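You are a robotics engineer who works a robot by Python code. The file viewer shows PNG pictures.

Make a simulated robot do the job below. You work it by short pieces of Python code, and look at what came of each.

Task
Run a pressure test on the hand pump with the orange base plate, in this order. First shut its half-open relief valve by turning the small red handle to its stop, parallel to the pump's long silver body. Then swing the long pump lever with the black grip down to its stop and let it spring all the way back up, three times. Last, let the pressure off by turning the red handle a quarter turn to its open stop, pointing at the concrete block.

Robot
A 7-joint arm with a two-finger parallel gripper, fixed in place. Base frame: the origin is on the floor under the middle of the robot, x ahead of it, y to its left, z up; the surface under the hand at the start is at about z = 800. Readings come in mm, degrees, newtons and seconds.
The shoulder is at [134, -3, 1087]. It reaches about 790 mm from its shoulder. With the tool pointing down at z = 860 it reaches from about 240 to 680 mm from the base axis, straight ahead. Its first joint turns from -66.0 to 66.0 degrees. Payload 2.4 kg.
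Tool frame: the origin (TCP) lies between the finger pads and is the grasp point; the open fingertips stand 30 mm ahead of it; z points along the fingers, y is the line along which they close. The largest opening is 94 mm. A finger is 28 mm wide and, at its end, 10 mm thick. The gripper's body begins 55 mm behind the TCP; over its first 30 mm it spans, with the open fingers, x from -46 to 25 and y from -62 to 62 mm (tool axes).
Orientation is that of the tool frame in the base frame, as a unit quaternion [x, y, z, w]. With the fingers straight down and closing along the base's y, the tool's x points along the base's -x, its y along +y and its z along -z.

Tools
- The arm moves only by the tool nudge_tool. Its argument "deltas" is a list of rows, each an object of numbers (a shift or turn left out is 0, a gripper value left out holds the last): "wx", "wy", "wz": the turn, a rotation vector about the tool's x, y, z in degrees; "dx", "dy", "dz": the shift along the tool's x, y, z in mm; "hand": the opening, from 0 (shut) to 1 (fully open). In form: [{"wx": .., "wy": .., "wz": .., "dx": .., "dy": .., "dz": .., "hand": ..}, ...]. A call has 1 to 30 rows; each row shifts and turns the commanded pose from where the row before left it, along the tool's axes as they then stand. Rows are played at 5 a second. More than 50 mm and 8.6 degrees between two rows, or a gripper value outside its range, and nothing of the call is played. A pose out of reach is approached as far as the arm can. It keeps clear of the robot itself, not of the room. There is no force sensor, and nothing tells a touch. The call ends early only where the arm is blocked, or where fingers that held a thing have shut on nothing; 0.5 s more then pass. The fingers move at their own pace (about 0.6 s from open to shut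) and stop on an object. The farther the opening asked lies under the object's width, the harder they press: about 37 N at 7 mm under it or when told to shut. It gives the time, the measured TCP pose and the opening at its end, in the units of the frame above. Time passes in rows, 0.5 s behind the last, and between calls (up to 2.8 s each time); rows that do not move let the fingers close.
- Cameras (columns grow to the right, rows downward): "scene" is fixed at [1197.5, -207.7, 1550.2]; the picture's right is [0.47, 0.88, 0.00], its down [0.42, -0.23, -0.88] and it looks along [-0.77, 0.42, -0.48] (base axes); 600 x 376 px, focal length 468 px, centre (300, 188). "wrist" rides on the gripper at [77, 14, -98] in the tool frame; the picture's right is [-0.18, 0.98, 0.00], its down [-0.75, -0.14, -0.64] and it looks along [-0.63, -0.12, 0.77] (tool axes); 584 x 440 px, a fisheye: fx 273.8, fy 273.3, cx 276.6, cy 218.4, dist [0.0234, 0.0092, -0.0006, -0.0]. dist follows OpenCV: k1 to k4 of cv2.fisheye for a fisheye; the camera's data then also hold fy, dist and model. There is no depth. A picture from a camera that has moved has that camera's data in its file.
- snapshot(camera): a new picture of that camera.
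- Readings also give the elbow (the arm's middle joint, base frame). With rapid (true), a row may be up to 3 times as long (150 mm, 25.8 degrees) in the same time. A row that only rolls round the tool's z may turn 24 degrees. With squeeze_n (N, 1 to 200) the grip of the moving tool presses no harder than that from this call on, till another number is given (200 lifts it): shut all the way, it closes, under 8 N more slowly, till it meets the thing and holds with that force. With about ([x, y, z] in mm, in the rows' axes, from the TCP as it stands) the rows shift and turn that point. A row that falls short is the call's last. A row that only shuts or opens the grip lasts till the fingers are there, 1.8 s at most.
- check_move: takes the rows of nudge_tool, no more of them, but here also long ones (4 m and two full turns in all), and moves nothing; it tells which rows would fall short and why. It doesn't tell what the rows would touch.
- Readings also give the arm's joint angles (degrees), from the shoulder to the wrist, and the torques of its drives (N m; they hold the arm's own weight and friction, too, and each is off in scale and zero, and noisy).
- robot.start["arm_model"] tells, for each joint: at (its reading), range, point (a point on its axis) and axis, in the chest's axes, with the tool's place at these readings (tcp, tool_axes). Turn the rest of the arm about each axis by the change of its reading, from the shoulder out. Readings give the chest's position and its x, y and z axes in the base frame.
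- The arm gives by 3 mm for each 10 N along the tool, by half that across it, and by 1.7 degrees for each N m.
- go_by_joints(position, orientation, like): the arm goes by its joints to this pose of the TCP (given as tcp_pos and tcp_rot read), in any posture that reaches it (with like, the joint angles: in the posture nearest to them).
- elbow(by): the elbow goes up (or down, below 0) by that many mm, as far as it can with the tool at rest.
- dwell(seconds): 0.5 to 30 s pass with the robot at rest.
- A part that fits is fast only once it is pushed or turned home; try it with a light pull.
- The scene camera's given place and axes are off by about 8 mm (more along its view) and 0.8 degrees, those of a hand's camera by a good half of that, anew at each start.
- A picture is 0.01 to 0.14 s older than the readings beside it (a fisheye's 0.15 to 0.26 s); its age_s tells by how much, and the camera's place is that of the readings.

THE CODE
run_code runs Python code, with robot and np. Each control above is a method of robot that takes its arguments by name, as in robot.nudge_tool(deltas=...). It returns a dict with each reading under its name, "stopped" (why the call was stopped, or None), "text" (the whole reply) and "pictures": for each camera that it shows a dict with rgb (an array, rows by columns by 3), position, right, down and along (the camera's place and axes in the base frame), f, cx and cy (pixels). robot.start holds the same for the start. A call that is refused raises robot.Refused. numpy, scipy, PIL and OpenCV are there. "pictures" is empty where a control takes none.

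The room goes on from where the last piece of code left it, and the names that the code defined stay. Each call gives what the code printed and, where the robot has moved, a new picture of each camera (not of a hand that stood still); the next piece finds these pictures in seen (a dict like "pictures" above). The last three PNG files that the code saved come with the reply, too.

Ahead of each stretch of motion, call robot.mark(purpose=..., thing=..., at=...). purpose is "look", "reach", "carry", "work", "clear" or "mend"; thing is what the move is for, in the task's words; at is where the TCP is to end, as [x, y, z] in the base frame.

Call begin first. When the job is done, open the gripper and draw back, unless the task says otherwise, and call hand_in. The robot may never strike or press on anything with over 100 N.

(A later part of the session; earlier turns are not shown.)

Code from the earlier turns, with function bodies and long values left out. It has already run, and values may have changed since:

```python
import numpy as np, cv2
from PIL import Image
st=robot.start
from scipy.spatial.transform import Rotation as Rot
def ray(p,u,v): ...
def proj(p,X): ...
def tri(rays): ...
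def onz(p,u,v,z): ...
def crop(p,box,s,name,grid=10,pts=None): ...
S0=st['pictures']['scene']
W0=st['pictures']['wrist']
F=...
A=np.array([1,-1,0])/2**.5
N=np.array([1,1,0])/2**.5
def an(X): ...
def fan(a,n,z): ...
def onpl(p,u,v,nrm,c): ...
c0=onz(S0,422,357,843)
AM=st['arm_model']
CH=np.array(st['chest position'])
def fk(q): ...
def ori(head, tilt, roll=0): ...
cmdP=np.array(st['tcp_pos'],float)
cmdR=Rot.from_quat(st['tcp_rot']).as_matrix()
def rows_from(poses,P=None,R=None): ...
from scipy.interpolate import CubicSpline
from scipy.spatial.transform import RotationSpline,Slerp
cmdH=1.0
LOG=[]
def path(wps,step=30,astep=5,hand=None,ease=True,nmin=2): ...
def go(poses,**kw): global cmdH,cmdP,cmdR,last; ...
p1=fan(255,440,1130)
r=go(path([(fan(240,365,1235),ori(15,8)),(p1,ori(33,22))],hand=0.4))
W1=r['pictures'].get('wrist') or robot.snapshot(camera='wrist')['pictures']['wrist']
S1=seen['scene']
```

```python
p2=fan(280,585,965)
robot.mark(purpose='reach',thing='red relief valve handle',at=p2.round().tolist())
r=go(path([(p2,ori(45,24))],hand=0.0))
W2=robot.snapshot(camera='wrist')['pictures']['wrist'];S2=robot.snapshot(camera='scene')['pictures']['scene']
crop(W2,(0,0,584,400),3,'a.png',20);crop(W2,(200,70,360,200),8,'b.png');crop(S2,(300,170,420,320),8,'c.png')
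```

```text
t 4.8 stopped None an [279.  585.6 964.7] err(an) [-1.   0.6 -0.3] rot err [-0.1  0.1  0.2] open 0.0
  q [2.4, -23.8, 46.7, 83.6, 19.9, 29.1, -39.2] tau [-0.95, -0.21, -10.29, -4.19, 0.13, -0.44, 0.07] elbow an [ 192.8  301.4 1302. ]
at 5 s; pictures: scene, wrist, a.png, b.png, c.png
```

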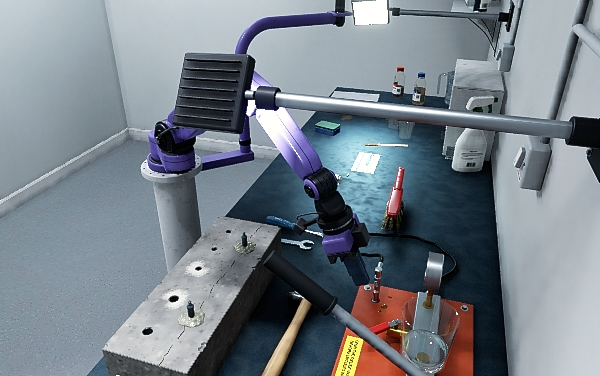

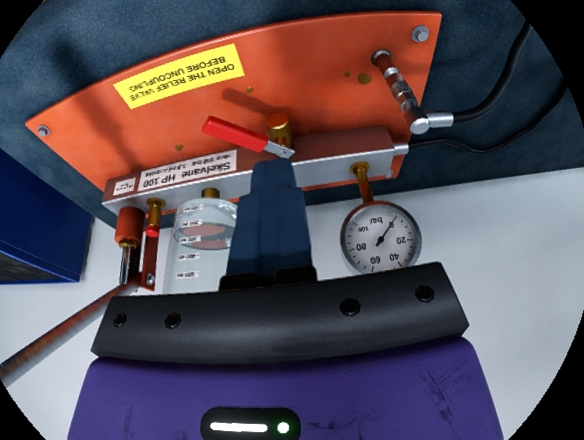

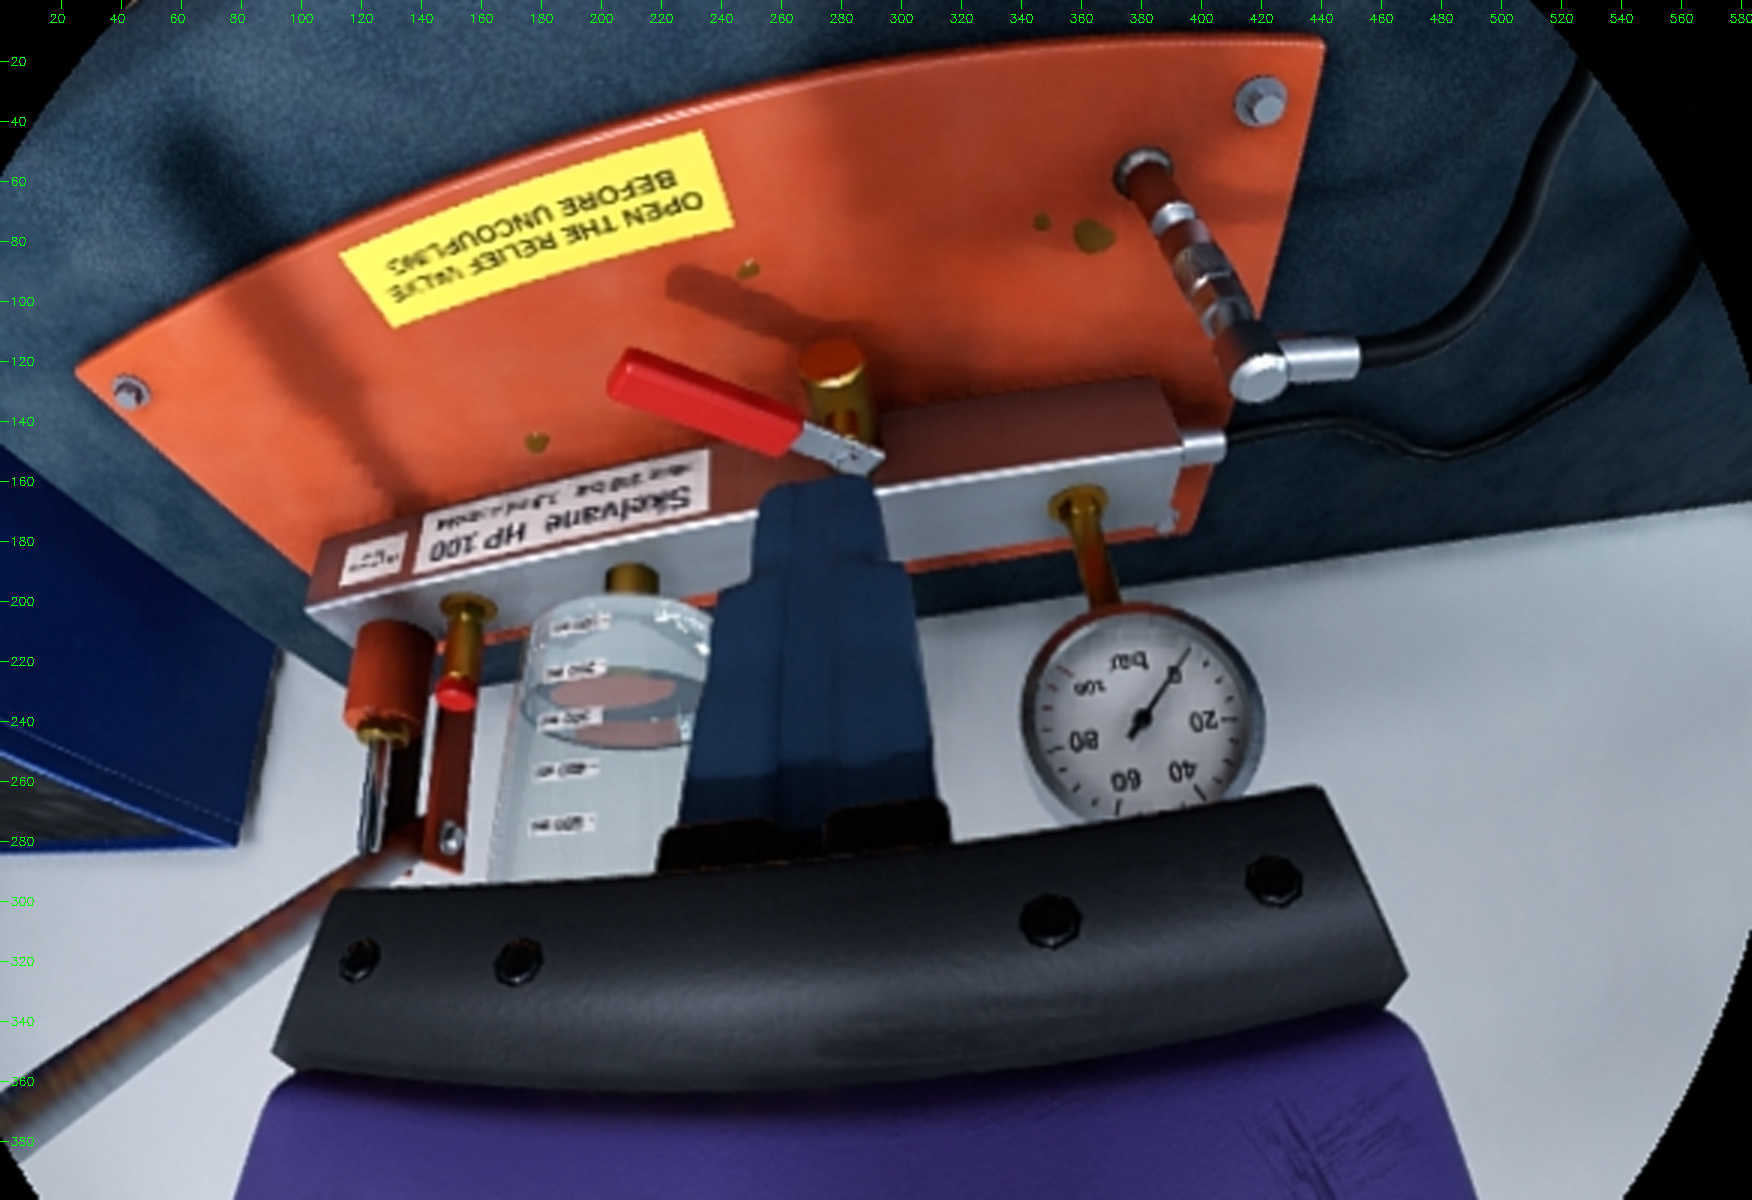

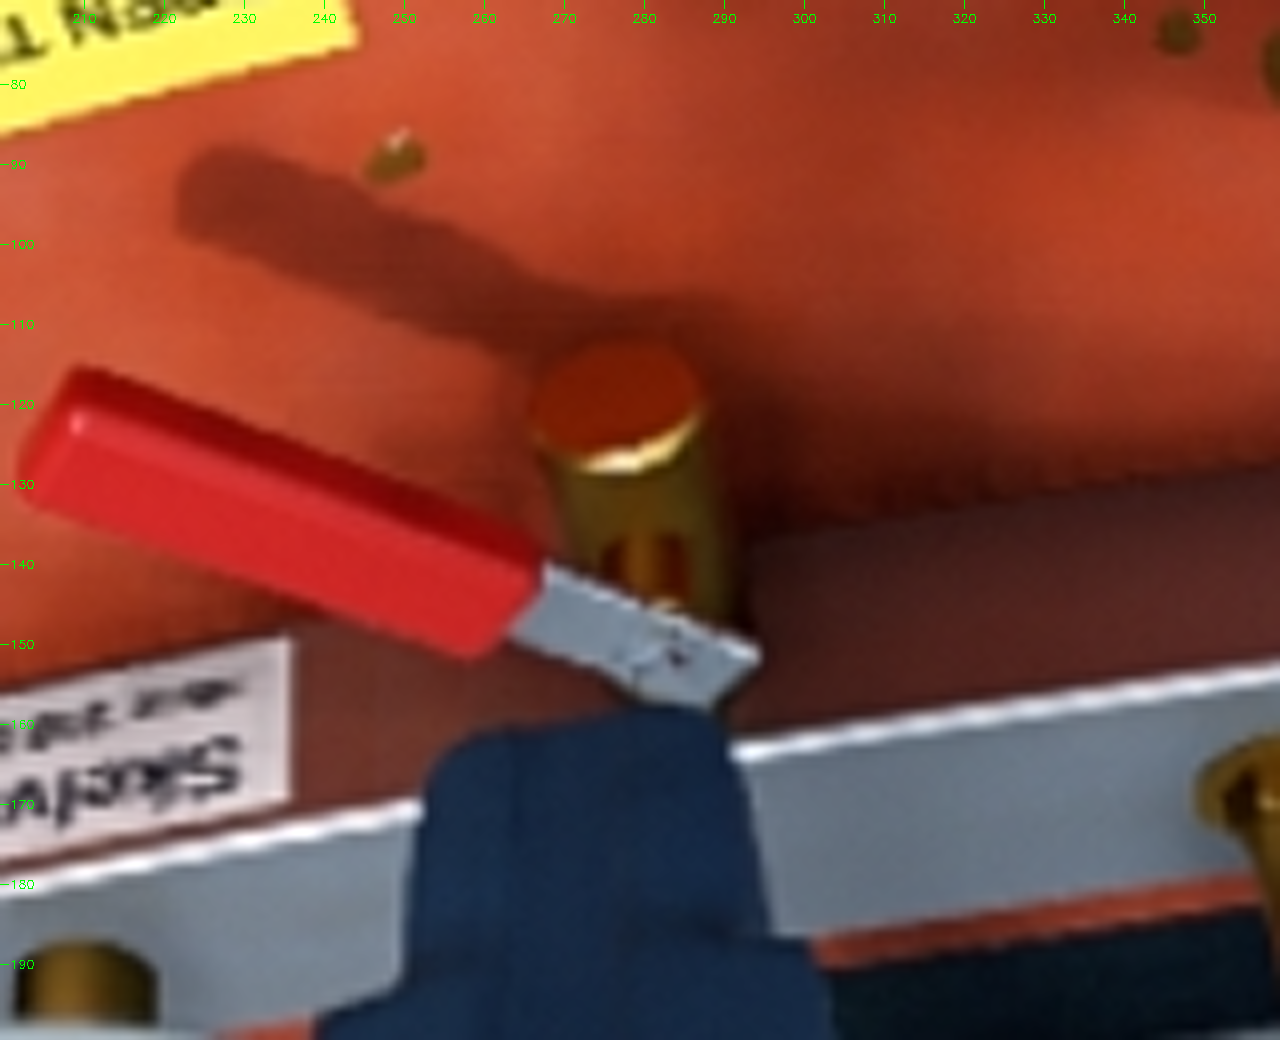

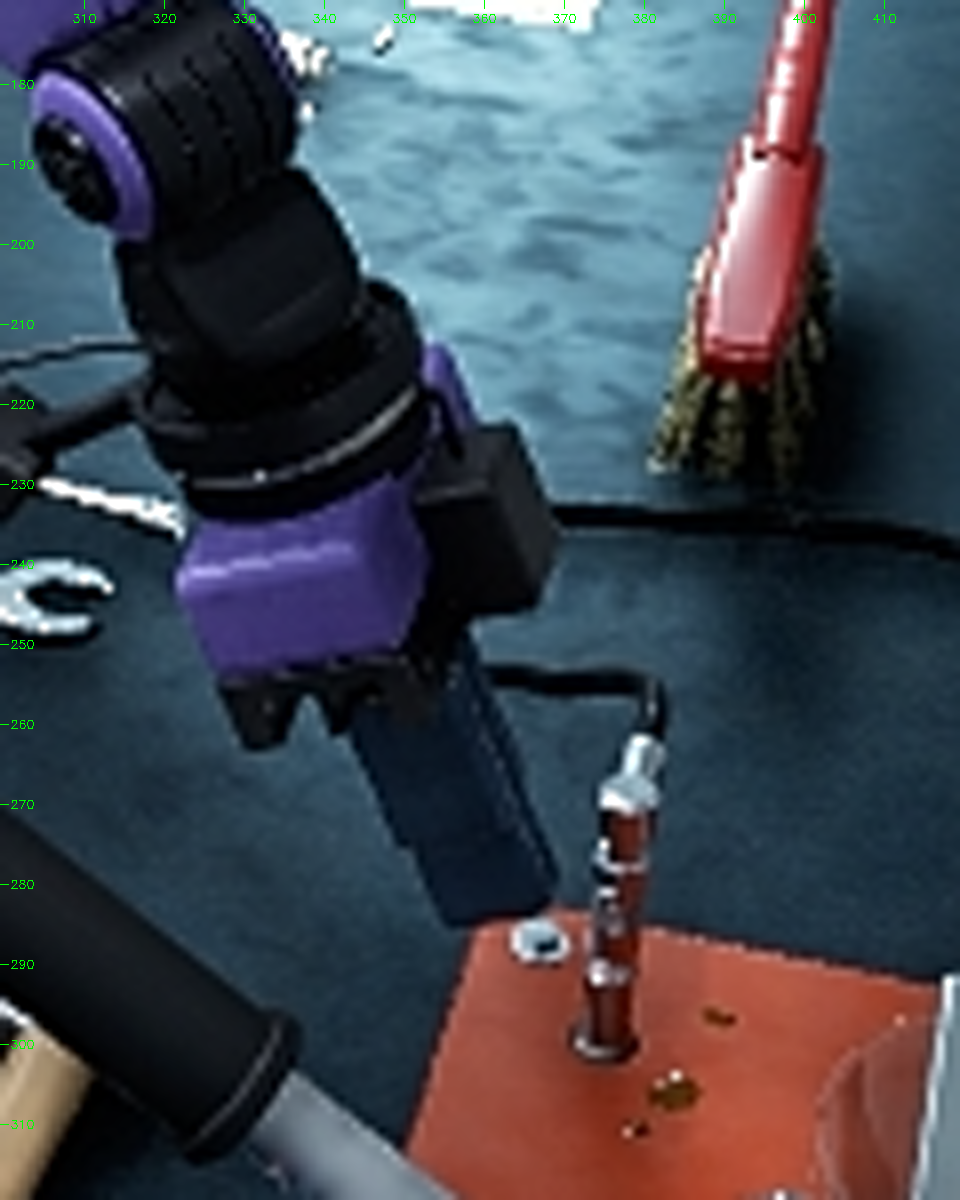

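```python
from scipy.optimize import least_squares
CAM={'S':S0,'W0':W0,'W1':W1,'W2':W2}
OBS={
'cornerL':dict(S=(360.3,281.5),W0=(400,76.3),W1=(375.7,45.5),W2=(441,13.5)),
'cornerR':dict(S=(473,304.5),W0=(459.3,141),W1=(390,148),W2=(396.3,176.7)),
'cornerN':dict(W0=(287.3,202.2),W1=(147.5,137),W2=(24.5,123.5)),
'bolt1':dict(S=(366.8,287.3),W0=(401,87.7),W1=(366.5,59.5),W2=(420,33.3)),
'bolt2':dict(S=(463.8,307.5),W0=(451.7,142.3),W1=(381,145.3)),
'bolt3':dict(W0=(297,202),W1=(160.5,140.3),W2=(43,130)),
'drop1':dict(S=(383.7,306),W0=(399.7,116),W1=(343.3,90),W2=(364,78)),
'drop2':dict(S=(379,310.6),W1=(332.5,89.5),W2=(346.9,73.5)),
'drop3':dict(W0=(356.5,183.7),W1=(245.2,143.2),W2=(178.5,146.8)),
'drop4':dict(W1=(281.8,106.5),W2=(249,89.7)),
'lA':dict(S=(346.8,335),W0=(352.7,133.5),W1=(269.7,84.3),W2=(233.5,42.7)),
'lB':dict(W0=(362.8,142),W1=(277.8,99.2),W2=(244.3,74.7)),
'lC':dict(W0=(321.3,168.5),W1=(207,111),W2=(112.5,84)),
'lD':dict(W0=(331.7,175.3),W1=(216.3,123.5),W2=(130.7,108.8)),
'gaugebase':dict(S=(427.8,304.8),W0=(426,146.7),W1=(353,142),W2=(359,168)),
'pivot':dict(S=(395,322),W1=(303.5,137.3),W2=(282.5,152)),
'sl_in':dict(S=(389.5,326),W1=(292.5,138.7),W2=(258.5,152)),
'sl_end':dict(W1=(260.5,130.3),W2=(201.7,130.5)),
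'sl_end_low':dict(W1=(263,122.5),W2=(209,115)),
'tubetop':dict(S=(378,268),W0=(414,118),W1=(364,111.3),W2=(418.7,125)),
'redcap':dict(W0=(361.3,222.7),W2=(151.3,231)),
'leverbolt':dict(W0=(369,248.7),W2=(150,279)),
'cyltop':dict(W0=(352.7,236.3),W2=(127,245)),
'bodyN':dict(W0=(333,225.5),W1=(197.5,183),W2=(101,203)),
'bodyF':dict(S=(417.5,291.5),W1=(371,127),W2=(393.5,148)),
'gaugec':dict(W0=(441,163),W1=(364.5,177.8),W2=(380.3,239)),
'gripend':dict(S=(269,258),W0=(274.3,276.8),W1=(84.8,293.3)),
'collar':dict(S=(330,305.5),W0=(317,265.3),W1=(150.7,263)),
}
for k in ('h1','h2','h3','h4'): OBS[k]=dict(S=tuple(np.array(F[k][0])/3-.33),W0=tuple(np.array(F[k][1])/3-.33))
def toolpt(r,p): return np.array(r['tcp_pos'])+Rot.from_quat(r['tcp_rot']).apply(p)
KN=[('W2',toolpt(LOG[1],[14,0,30]),(270.5,159.5),3),('S',toolpt(LOG[1],[14,-9,29]),(355.5,285),1),('S',toolpt(LOG[1],[-14,-9,29]),(367.5,283.3),1.2),
('S',toolpt(LOG[0],[14,-28,29]),(283,201),1),('S',toolpt(LOG[0],[-14,-19,30]),(296.3,197.8),1),('S',toolpt(LOG[0],[14,19,30]),(295,190.5),1)]
def adj(p,e):
    M=np.array([p['right'],p['down'],p['along']]).T;M2=M@Rot.from_rotvec(np.radians(e[3:6])).as_matrix()
    q=dict(p);q['position']=np.array(p['position'])+M@e[:3];q['right'],q['down'],q['along']=M2.T;return q
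PL=['cornerL','cornerR','cornerN','drop1','drop2','drop3','drop4','lA','lB','lC','lD']
def bundle(show=True):
    global eS,eW,PT
    keys=list(OBS);wk=[c for c in CAM if c!='S'];nw=len(wk)
    x0=np.r_[np.zeros(12+6*nw),np.concatenate([tri([ray(CAM[c],*uv) for c,uv in OBS[k].items()])[0] for k in keys])]
    def res(x):
        C={'S':adj(S0,x[:6])}
        for i,c in enumerate(wk): C[c]=adj(CAM[c],x[6:12]+x[12+6*i:18+6*i])
        X=x[12+6*nw:].reshape(-1,3);o=[x[:6]/[7,7,12,.7,.7,.7],x[6:12]/[4,4,5,.45,.45,.45],x[12:12+6*nw]/np.tile([.6,.6,.6,.15,.15,.15],nw)]
        for k,P in zip(keys,X):
            for c,uv in OBS[k].items(): o.append((proj(C[c],P)-uv)/.6)
        for c,P,uv,s in KN:o.append((proj(C[c],P)-uv)/s)
        z=np.array([X[keys.index(k),2] for k in PL]);o.append((z-z.mean())/1.)
        return np.concatenate(o)
    s=least_squares(res,x0,loss='soft_l1');x=s.x;eS,eW=x[:6],x[6:12];PT=dict(zip(keys,x[12+6*nw:].reshape(-1,3)))
    print('cost',s.cost,len(s.fun),'eS',eS.round(2).tolist(),'eW',eW.round(2).tolist())
    if show:
        for k in keys: print(k,an(PT[k]),[round(float(np.linalg.norm(proj(adj(CAM[c],eS if c=='S' else eW),PT[k])-uv)),1) for c,uv in OBS[k].items()])
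        for c,P,uv,s_ in KN: print(c,proj(adj(CAM[c],eS if c=='S' else eW),P)-uv)
bundle()
```

```text
cost 22.611872640462337 239 eS [-3.42, 5.13, -15.28, -0.09, -0.96, -0.81] eW [1.87, -3.21, -0.78, -0.24, -0.3, 0.16]
cornerL [120.6 571.2 804.4] [0.3, 0.7, 0.8, 0.4]
cornerR [119.6 831.7 804.1] [0.2, 0.7, 0.5, 0.2]
cornerN [558.2 571.2 804.6] [1.5, 1.2, 0.2]
bolt1 [139.3 590.7 806.6] [0.2, 0.8, 1.0, 0.5]
bolt2 [139.2 812.  806.5] [0.1, 0.5, 0.4]
bolt3 [540.7 590.9 806.5] [1.1, 1.6, 0.1]
drop1 [189.3 639.  804.8] [0.2, 0.3, 0.9, 0.5]
drop2 [206.5 631.3 804.7] [0.0, 1.0, 0.5]
drop3 [400.2 686.3 804.5] [0.6, 0.8, 0.1]
drop4 [299.9 631.7 804.6] [1.0, 0.2]
lA [299.9 578.9 804.8] [0.1, 1.2, 1.2, 0.1]
lB [299.9 613.7 804.6] [0.6, 1.0, 0.3]
lC [420.7 579.  804.7] [1.2, 1.4, 0.1]
lD [421.4 613.8 804.6] [1.0, 0.9, 0.3]
gaugebase [199.3 732.  845.5] [0.2, 1.1, 0.5, 0.6]
pivot [279.6 673.1 854.4] [1.0, 0.6, 0.8]
sl_in [299.9 663.6 857.8] [0.1, 1.8, 0.2]
sl_end [334.7 614.  866.9] [1.0, 0.2]
sl_end_low [328.3 610.7 854.4] [1.0, 0.2]
tubetop [174.7 615.9 894.8] [0.9, 1.1, 0.8, 0.1]
redcap [454.1 732.2 885.3] [0.8, 0.2]
leverbolt [483.5 779.2 932.1] [0.9, 0.3]
cyltop [496.8 738.9 896.2] [0.9, 0.2]
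bodyN [526.1 704.7 846.2] [1.2, 1.1, 0.2]
bodyF [161. 707. 843.] [0.1, 0.8, 0.2]
gaugec [199.5 720.1 937.5] [0.6, 0.2, 0.4]
gripend [ 501.   490.8 1131.9] [0.3, 0.8, 1.2]
collar [ 498.8  584.9 1065.9] [0.1, 1.7, 0.6]
h1 [500.2 244.  906.4] [0.3, 1.3]
h2 [410.1 243.9 907.5] [0.0, 1.0]
h3 [309.3 244.  906.6] [0.1, 1.1]
h4 [234.7 244.2 906.3] [0.1, 1.0]
W2 [-1.1 -1.4]
S [-1.2  0.1]
S [-0.  0.]
S [-0.4 -0.2]
S [0.5 0.2]
S [0.3 0.5]
at 5 s; pictures: none, as the robot has not moved
```

```python
def cw(p): return adj(p,eW)
def cs_(p): return adj(p,eS)
def draw(p,box,s,name,polys):
    x0,y0,x1,y1=box
    im=cv2.resize(np.ascontiguousarray(p['rgb'][y0:y1,x0:x1].astype(np.uint8)),None,fx=s,fy=s,interpolation=cv2.INTER_CUBIC)
    for pl in polys:
        uv=np.array([(proj(p,X)-[x0,y0]+.5)*s for X in pl]).astype(np.int32);cv2.polylines(im,[uv],True,(0,255,0),1,cv2.LINE_AA)
    Image.fromarray(im).save(name)
PV=np.array([279.5,673.5])
def hpt(phi,r,t,z):
    # phi 0 = shut (+a), 90 = open (-n); t>0 toward the shut side
    c,s=np.cos(np.radians(phi)),np.sin(np.radians(phi))
    return fan(PV[0]+r*c+t*s,PV[1]-r*s+t*c,z)
def hmodel(phi,z0=850,z1=858,r0=21,r1=81,w=8):
    return [[hpt(phi,r,t,z) for r,t in((r0,-w),(r1,-w),(r1,w),(r0,w))] for z in(z0,z1)]+[[hpt(phi,0,0,z) for z in (835,858)]]
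def circ(a,n,z,r): return [fan(a+r*np.cos(t),n+r*np.sin(t),z) for t in np.linspace(0,2*np.pi,40)]
for z in (850,854,858):
    print(z,[an(onz(cw(W2),u,v,z))[:2] for u,v in[(201.5,130.5),(258.5,152),(209,122.5),(209,115),(267,137),(294.7,151.5),(288,158.5),(282.5,152)]])
    print('   S',[an(onz(cs_(S0),u,v,z))[:2] for u,v in[(369,328),(385,321),(389.5,326),(375,334),(395,322)]])
M=hmodel(48)+[circ(350,731.5,z,r) for z,r in((845,9),(866,38),(975,48))]
draw(cw(W2),(150,90,330,300),6,'a.png',M);draw(cw(W1),(230,100,340,250),8,'b.png',M);draw(cs_(S0),(350,280,470,376),9,'c.png',M)
```

```text
850 [array([342.6, 629.4]), array([301.8, 672.8]), array([332.9, 622.4]), array([329.8, 614.4]), array([289.7, 654.4]), array([267.8, 681.5]), array([275.7, 690.6]), array([279.4, 679.1])]
   S [array([310.6, 624.5]), array([281.3, 652.2]), array([292.3, 663. ]), array([322.8, 638.8]), array([277.7, 672.1])]
854 [array([340.7, 625.7]), array([300.9, 668.2]), array([331.3, 619. ]), array([328.3, 611.2]), array([289. , 650.2]), array([267.6, 676.6]), array([275.4, 685.6]), array([279.1, 674.4])]
   S [array([314.6, 624.9]), array([285.4, 652.4]), array([296.4, 663.2]), array([326.7, 639.1]), array([281.9, 672.2])]
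858 [array([338.9, 622.1]), array([300. , 663.6]), array([329.6, 615.5]), array([326.7, 607.9]), array([288.4, 646. ]), array([267.5, 671.8]), array([275.1, 680.6]), array([278.7, 669.6])]
   S [array([318.6, 625.4]), array([289.6, 652.7]), array([300.4, 663.4]), array([330.6, 639.5]), array([286. , 672.4])]
at 5 s; pictures: a.png, b.png, c.png
```

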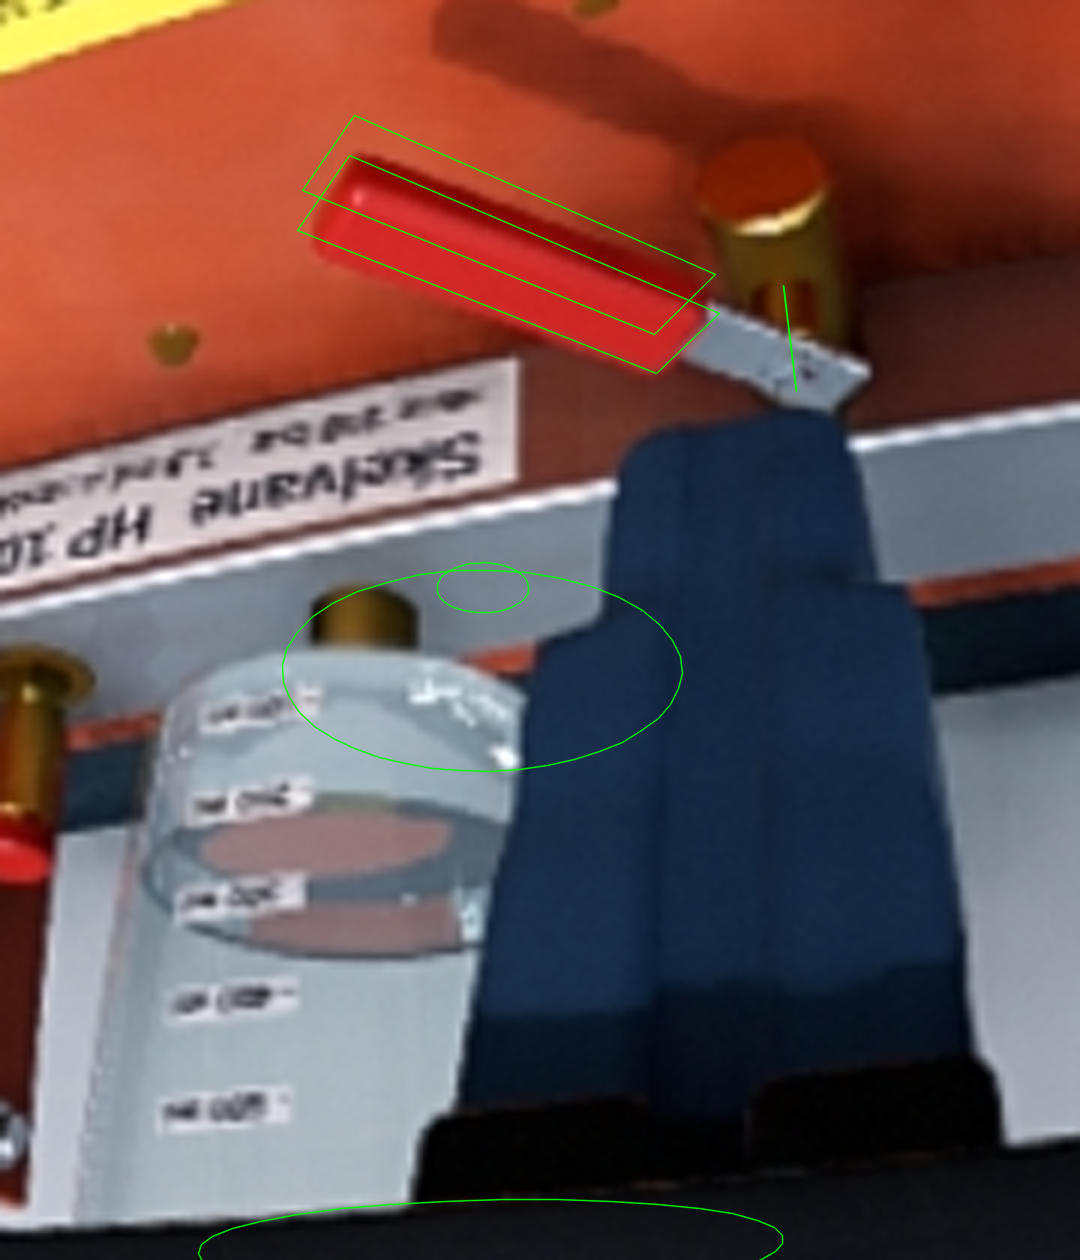

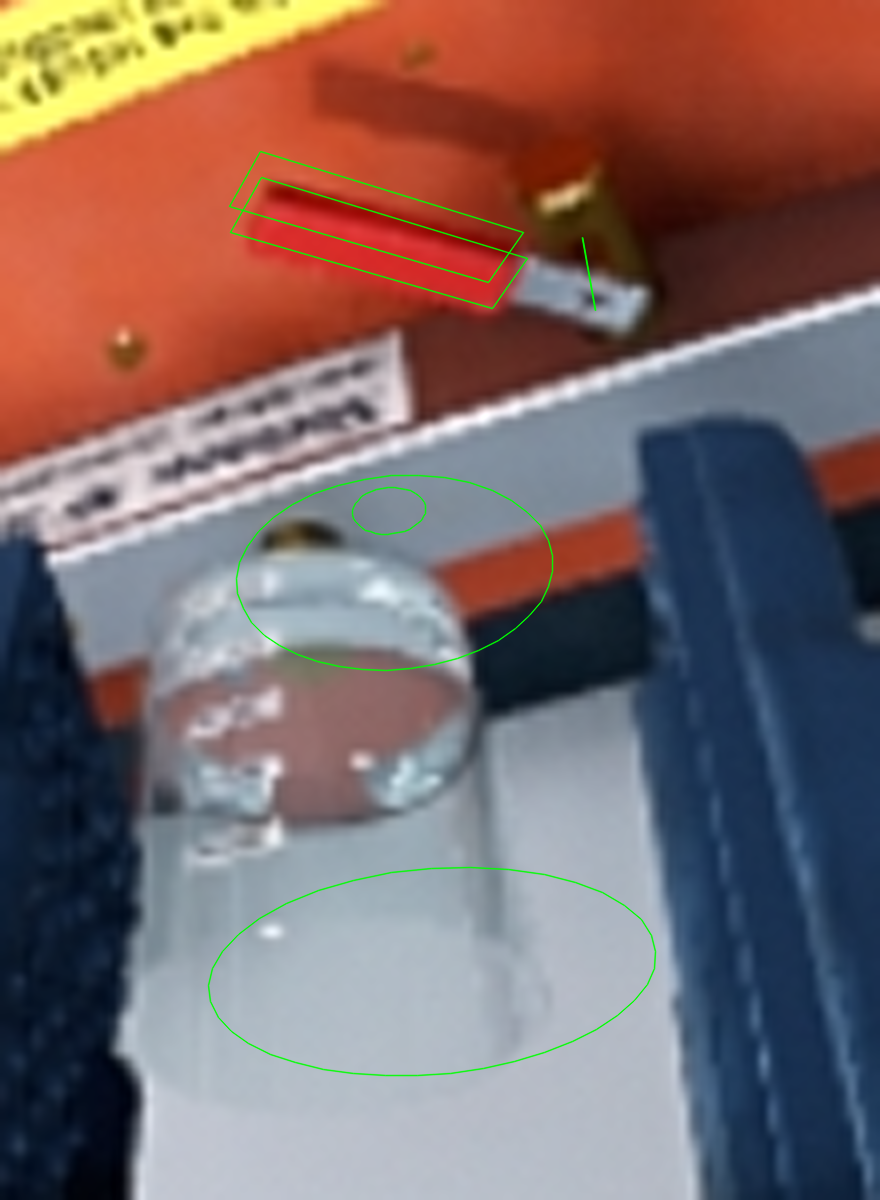

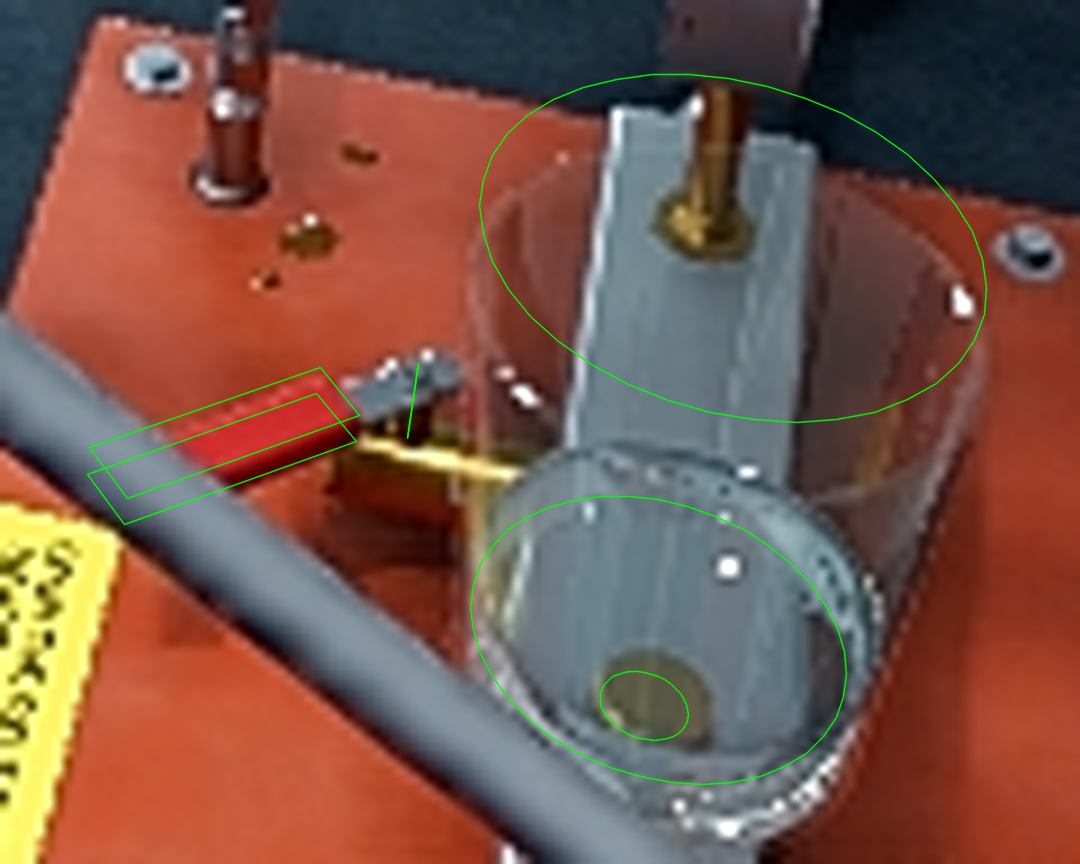

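```python
PV=np.array([279.5,672.5])
def hmodel(phi,z0=853,z1=861,r0=20,r1=78,w=7.5):
    return [[hpt(phi,r,t,z) for r,t in((r0,-w),(r1,-w),(r1,w),(r0,w))] for z in(z0,z1)]+[[hpt(phi,0,0,z) for z in (835,858)]]
CUP=[circ(377,731.5,z,r) for z,r in((845,10),(870,39),(984,47))]
M=hmodel(46.5)+CUP
draw(cw(W2),(150,90,330,300),6,'a.png',M);draw(cw(W1),(230,100,340,250),8,'b.png',M);draw(cs_(S0),(350,280,470,376),9,'c.png',M)
```

```text
at 5 s; pictures: a.png, b.png, c.png
```

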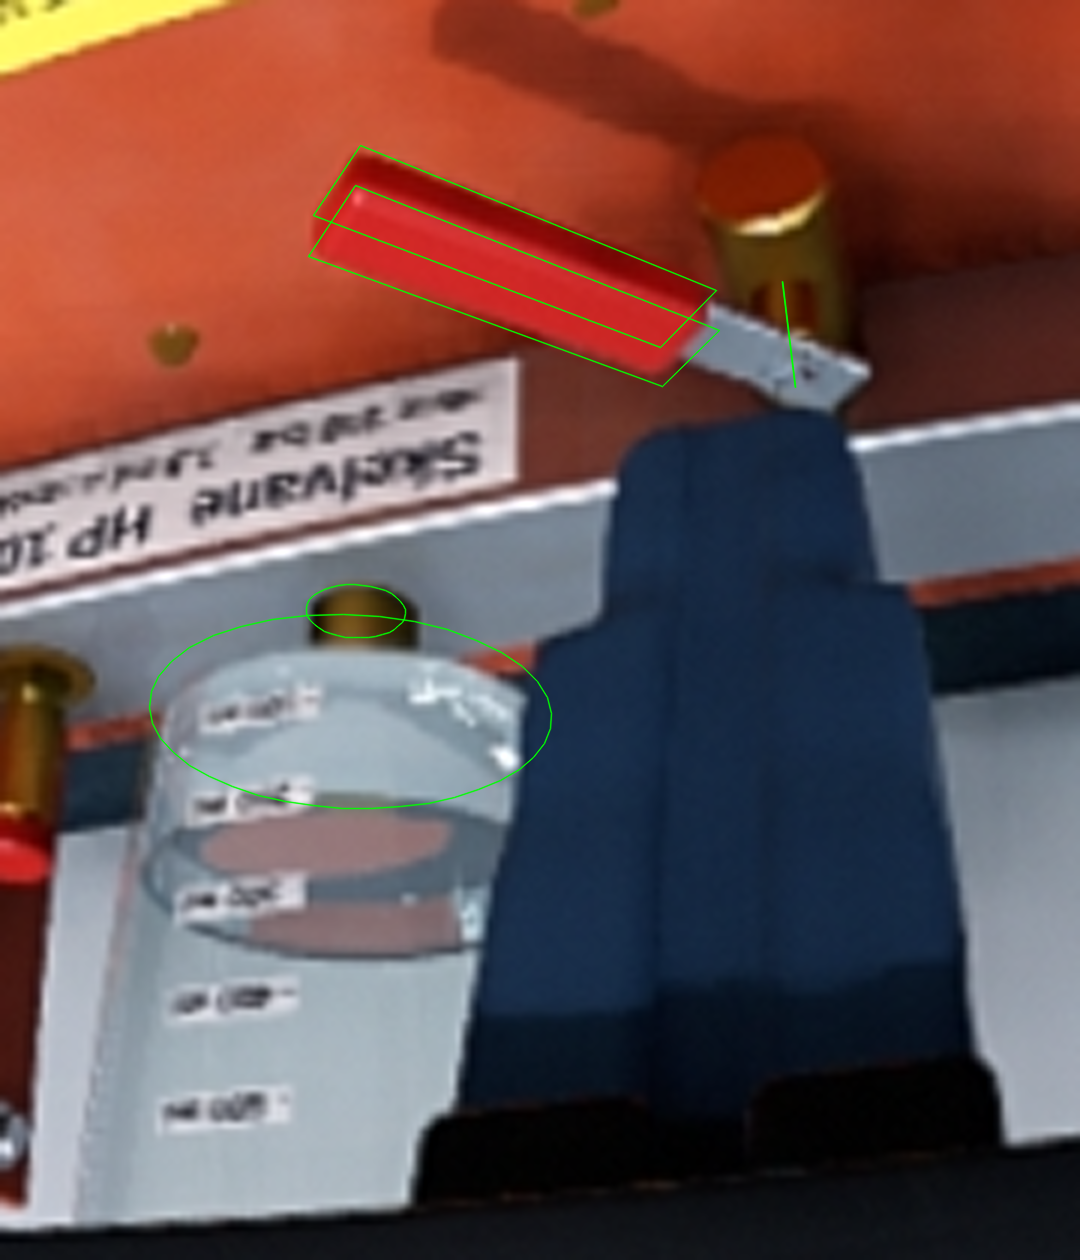

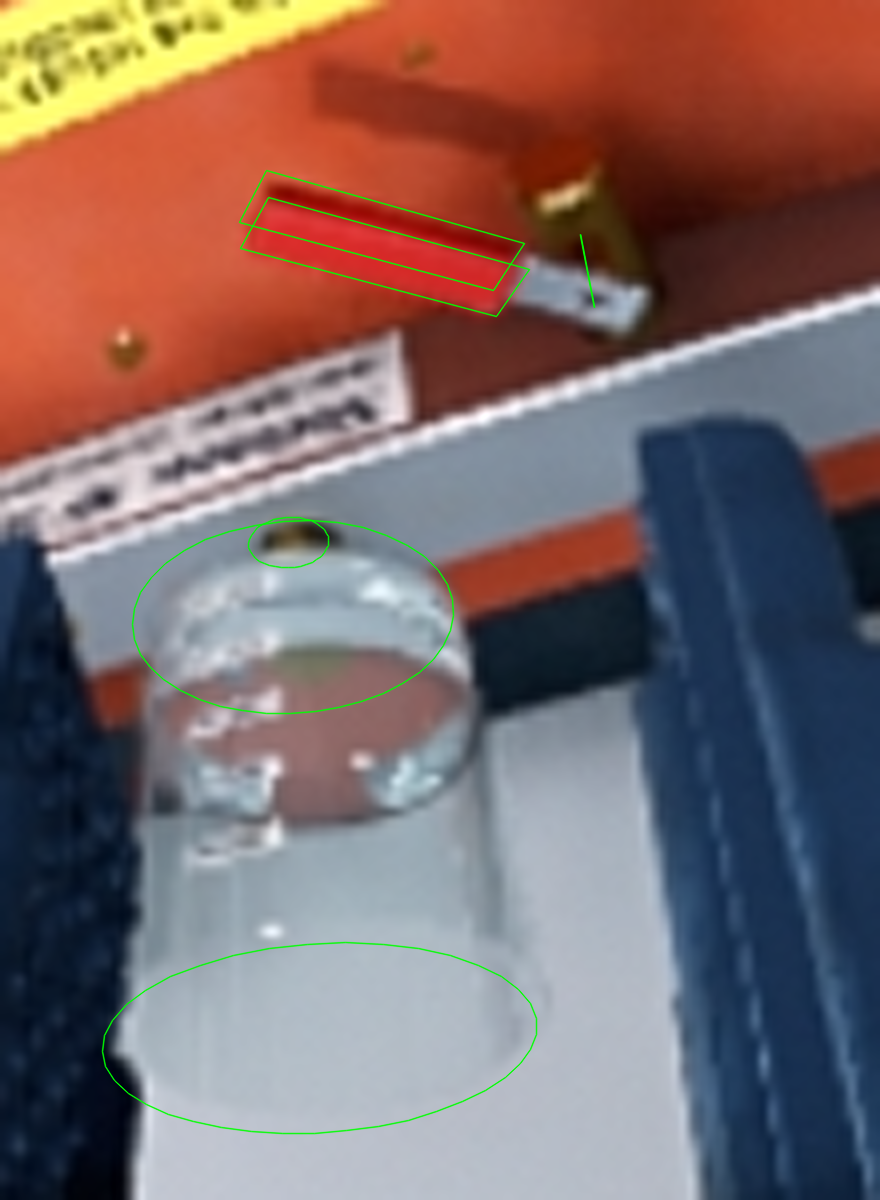

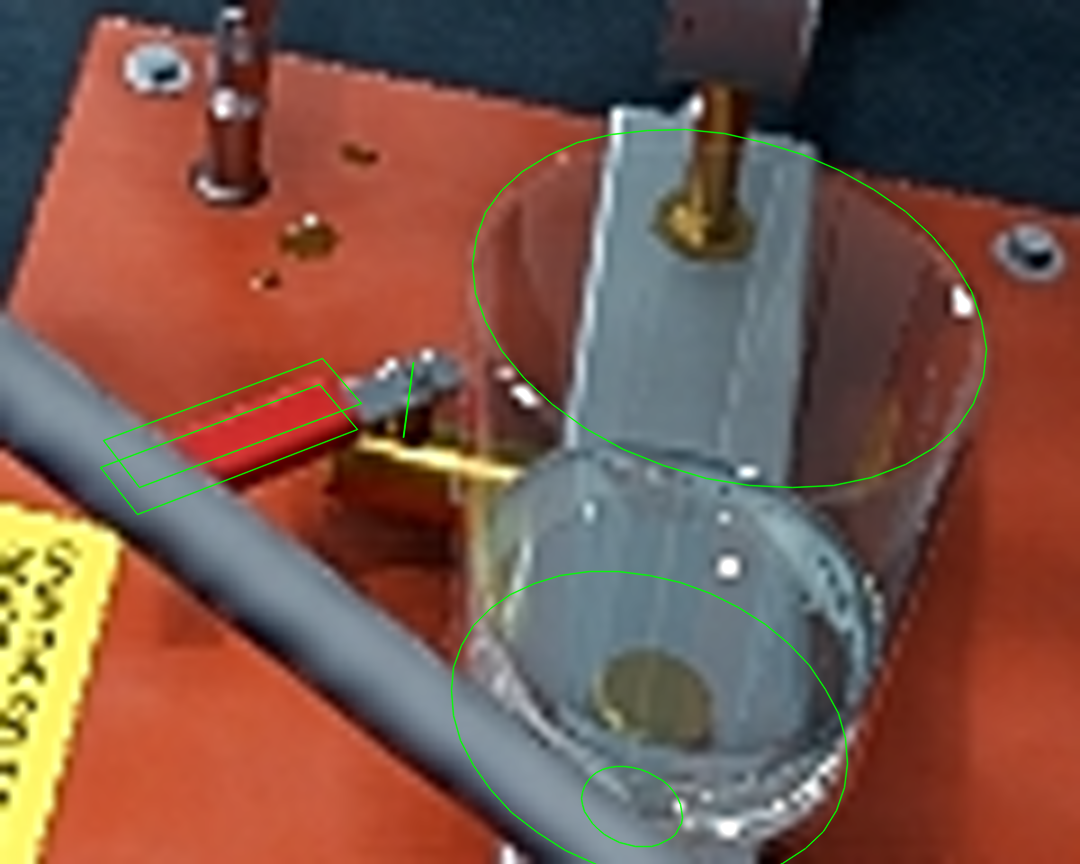

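```python
PV=np.array([279.5,673.])
Rv=ori(45,26)
def shutpose(phi):
    tip=hpt(phi,66,-7.3,836)-10*A-7.8*N
    return tip-30*Rv[:,2]
robot.mark(purpose='reach',thing='red relief valve handle',at=shutpose(59).round().tolist())
r=go(path([(shutpose(59),Rv)],step=25))
W3=robot.snapshot(camera='wrist')['pictures']['wrist'];S3=robot.snapshot(camera='scene')['pictures']['scene']
def fmodel(r,o=0):
    return [[toolpt(r,[x,y,z]) for x,y in((14,-10-o),(14,10+o),(-14,10+o),(-14,-10-o))] for z in (30,5)]
draw(cw(W3),(130,90,400,300),5,'a.png',hmodel(46.5,852,860)+fmodel(r));draw(cs_(S3),(320,260,440,376),8,'b.png',hmodel(46.5,852,860)+fmodel(r))
```

```text
t 6.6 stopped None an [296.8 590.8 865. ] err(an) [-0.5 -0.9  2. ] rot err [0.  0.3 0. ] open 0.0
  q [7.2, -27.9, 62.7, 77.1, 32.8, 19.2, -53.4] tau [-0.93, -0.06, -11.07, -4.17, 0.15, -0.37, 0.08] elbow an [ 216.4  328.9 1229.1]
at 7 s; pictures: scene, wrist, a.png, b.png
```

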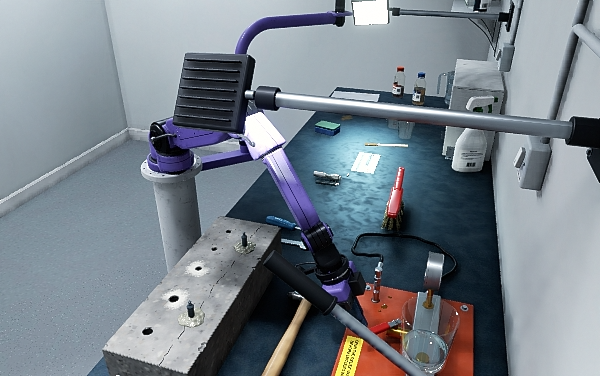

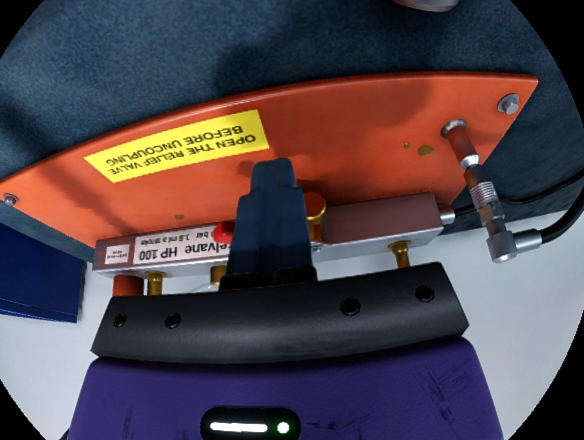

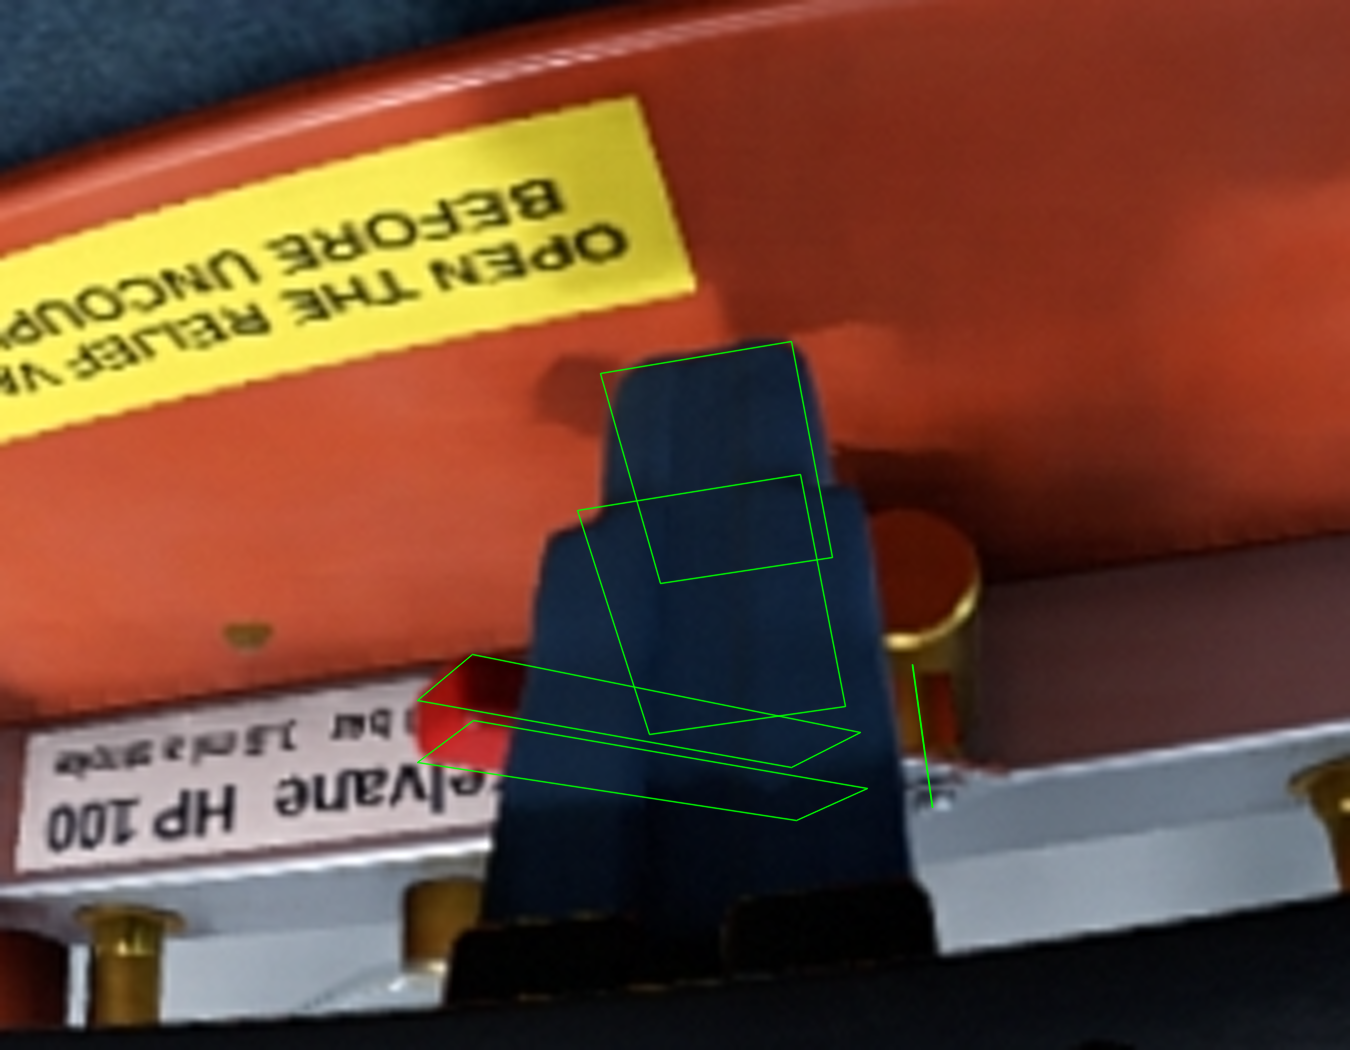

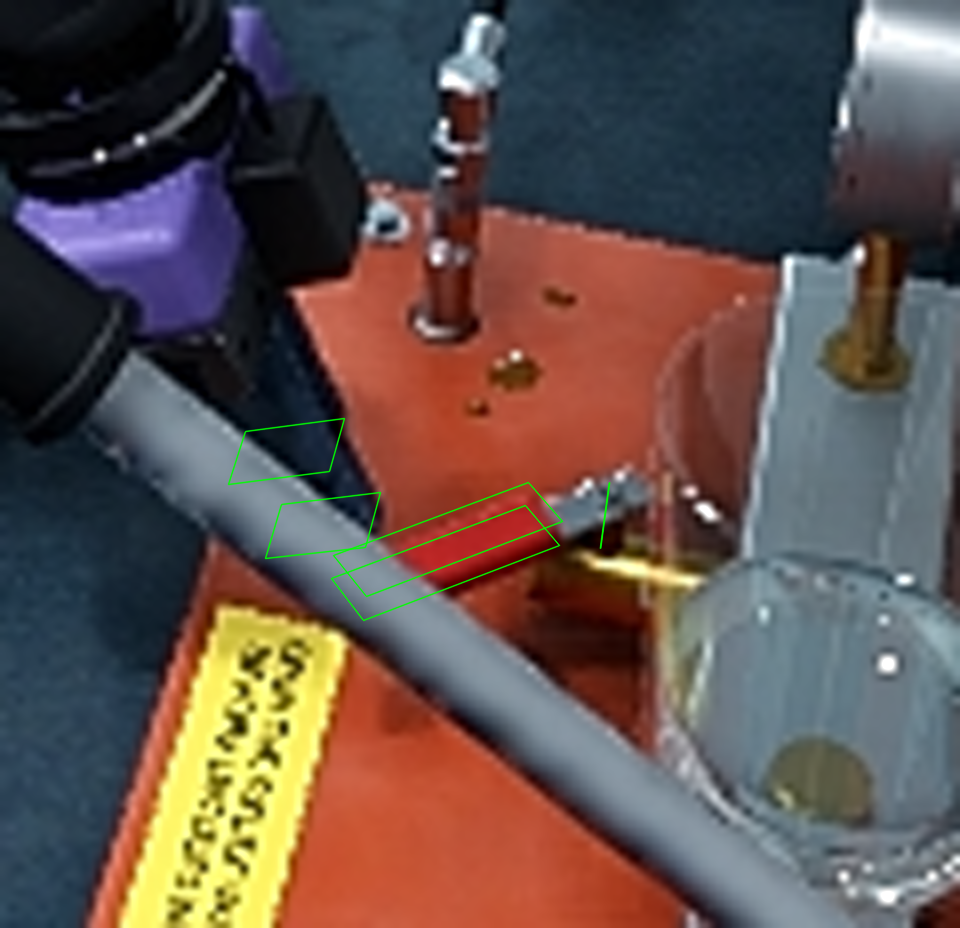

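```python
robot.mark(purpose='work',thing='red relief valve handle',at=shutpose(-3).round().tolist())
r=go([(shutpose(p),Rv) for p in (55,49,43,36,29,22,15,9,4,0,-2,-3)])
W4=robot.snapshot(camera='wrist')['pictures']['wrist'];S4=robot.snapshot(camera='scene')['pictures']['scene']
draw(cw(W4),(130,90,400,300),5,'a.png',hmodel(0,852,860));draw(cs_(S4),(340,260,460,376),8,'b.png',hmodel(0,852,860));draw(cs_(S4),(340,260,460,376),8,'c.png',[])
```

```text
t 9.4 stopped None an [335.5 644.5 861.7] err(an) [-0.3 -3.7 -1.3] rot err [-0.6  0.8  0. ] open 0.0
  q [-1.5, -15.5, 74.6, 50.2, 21.5, 34.6, -43.6] tau [-3.08, -1.12, -16.53, -8.97, 0.86, -2.57, 0.11] elbow an [ 223.8  349.7 1168.5]
at 9 s; pictures: scene, wrist, a.png, b.png, c.png
```

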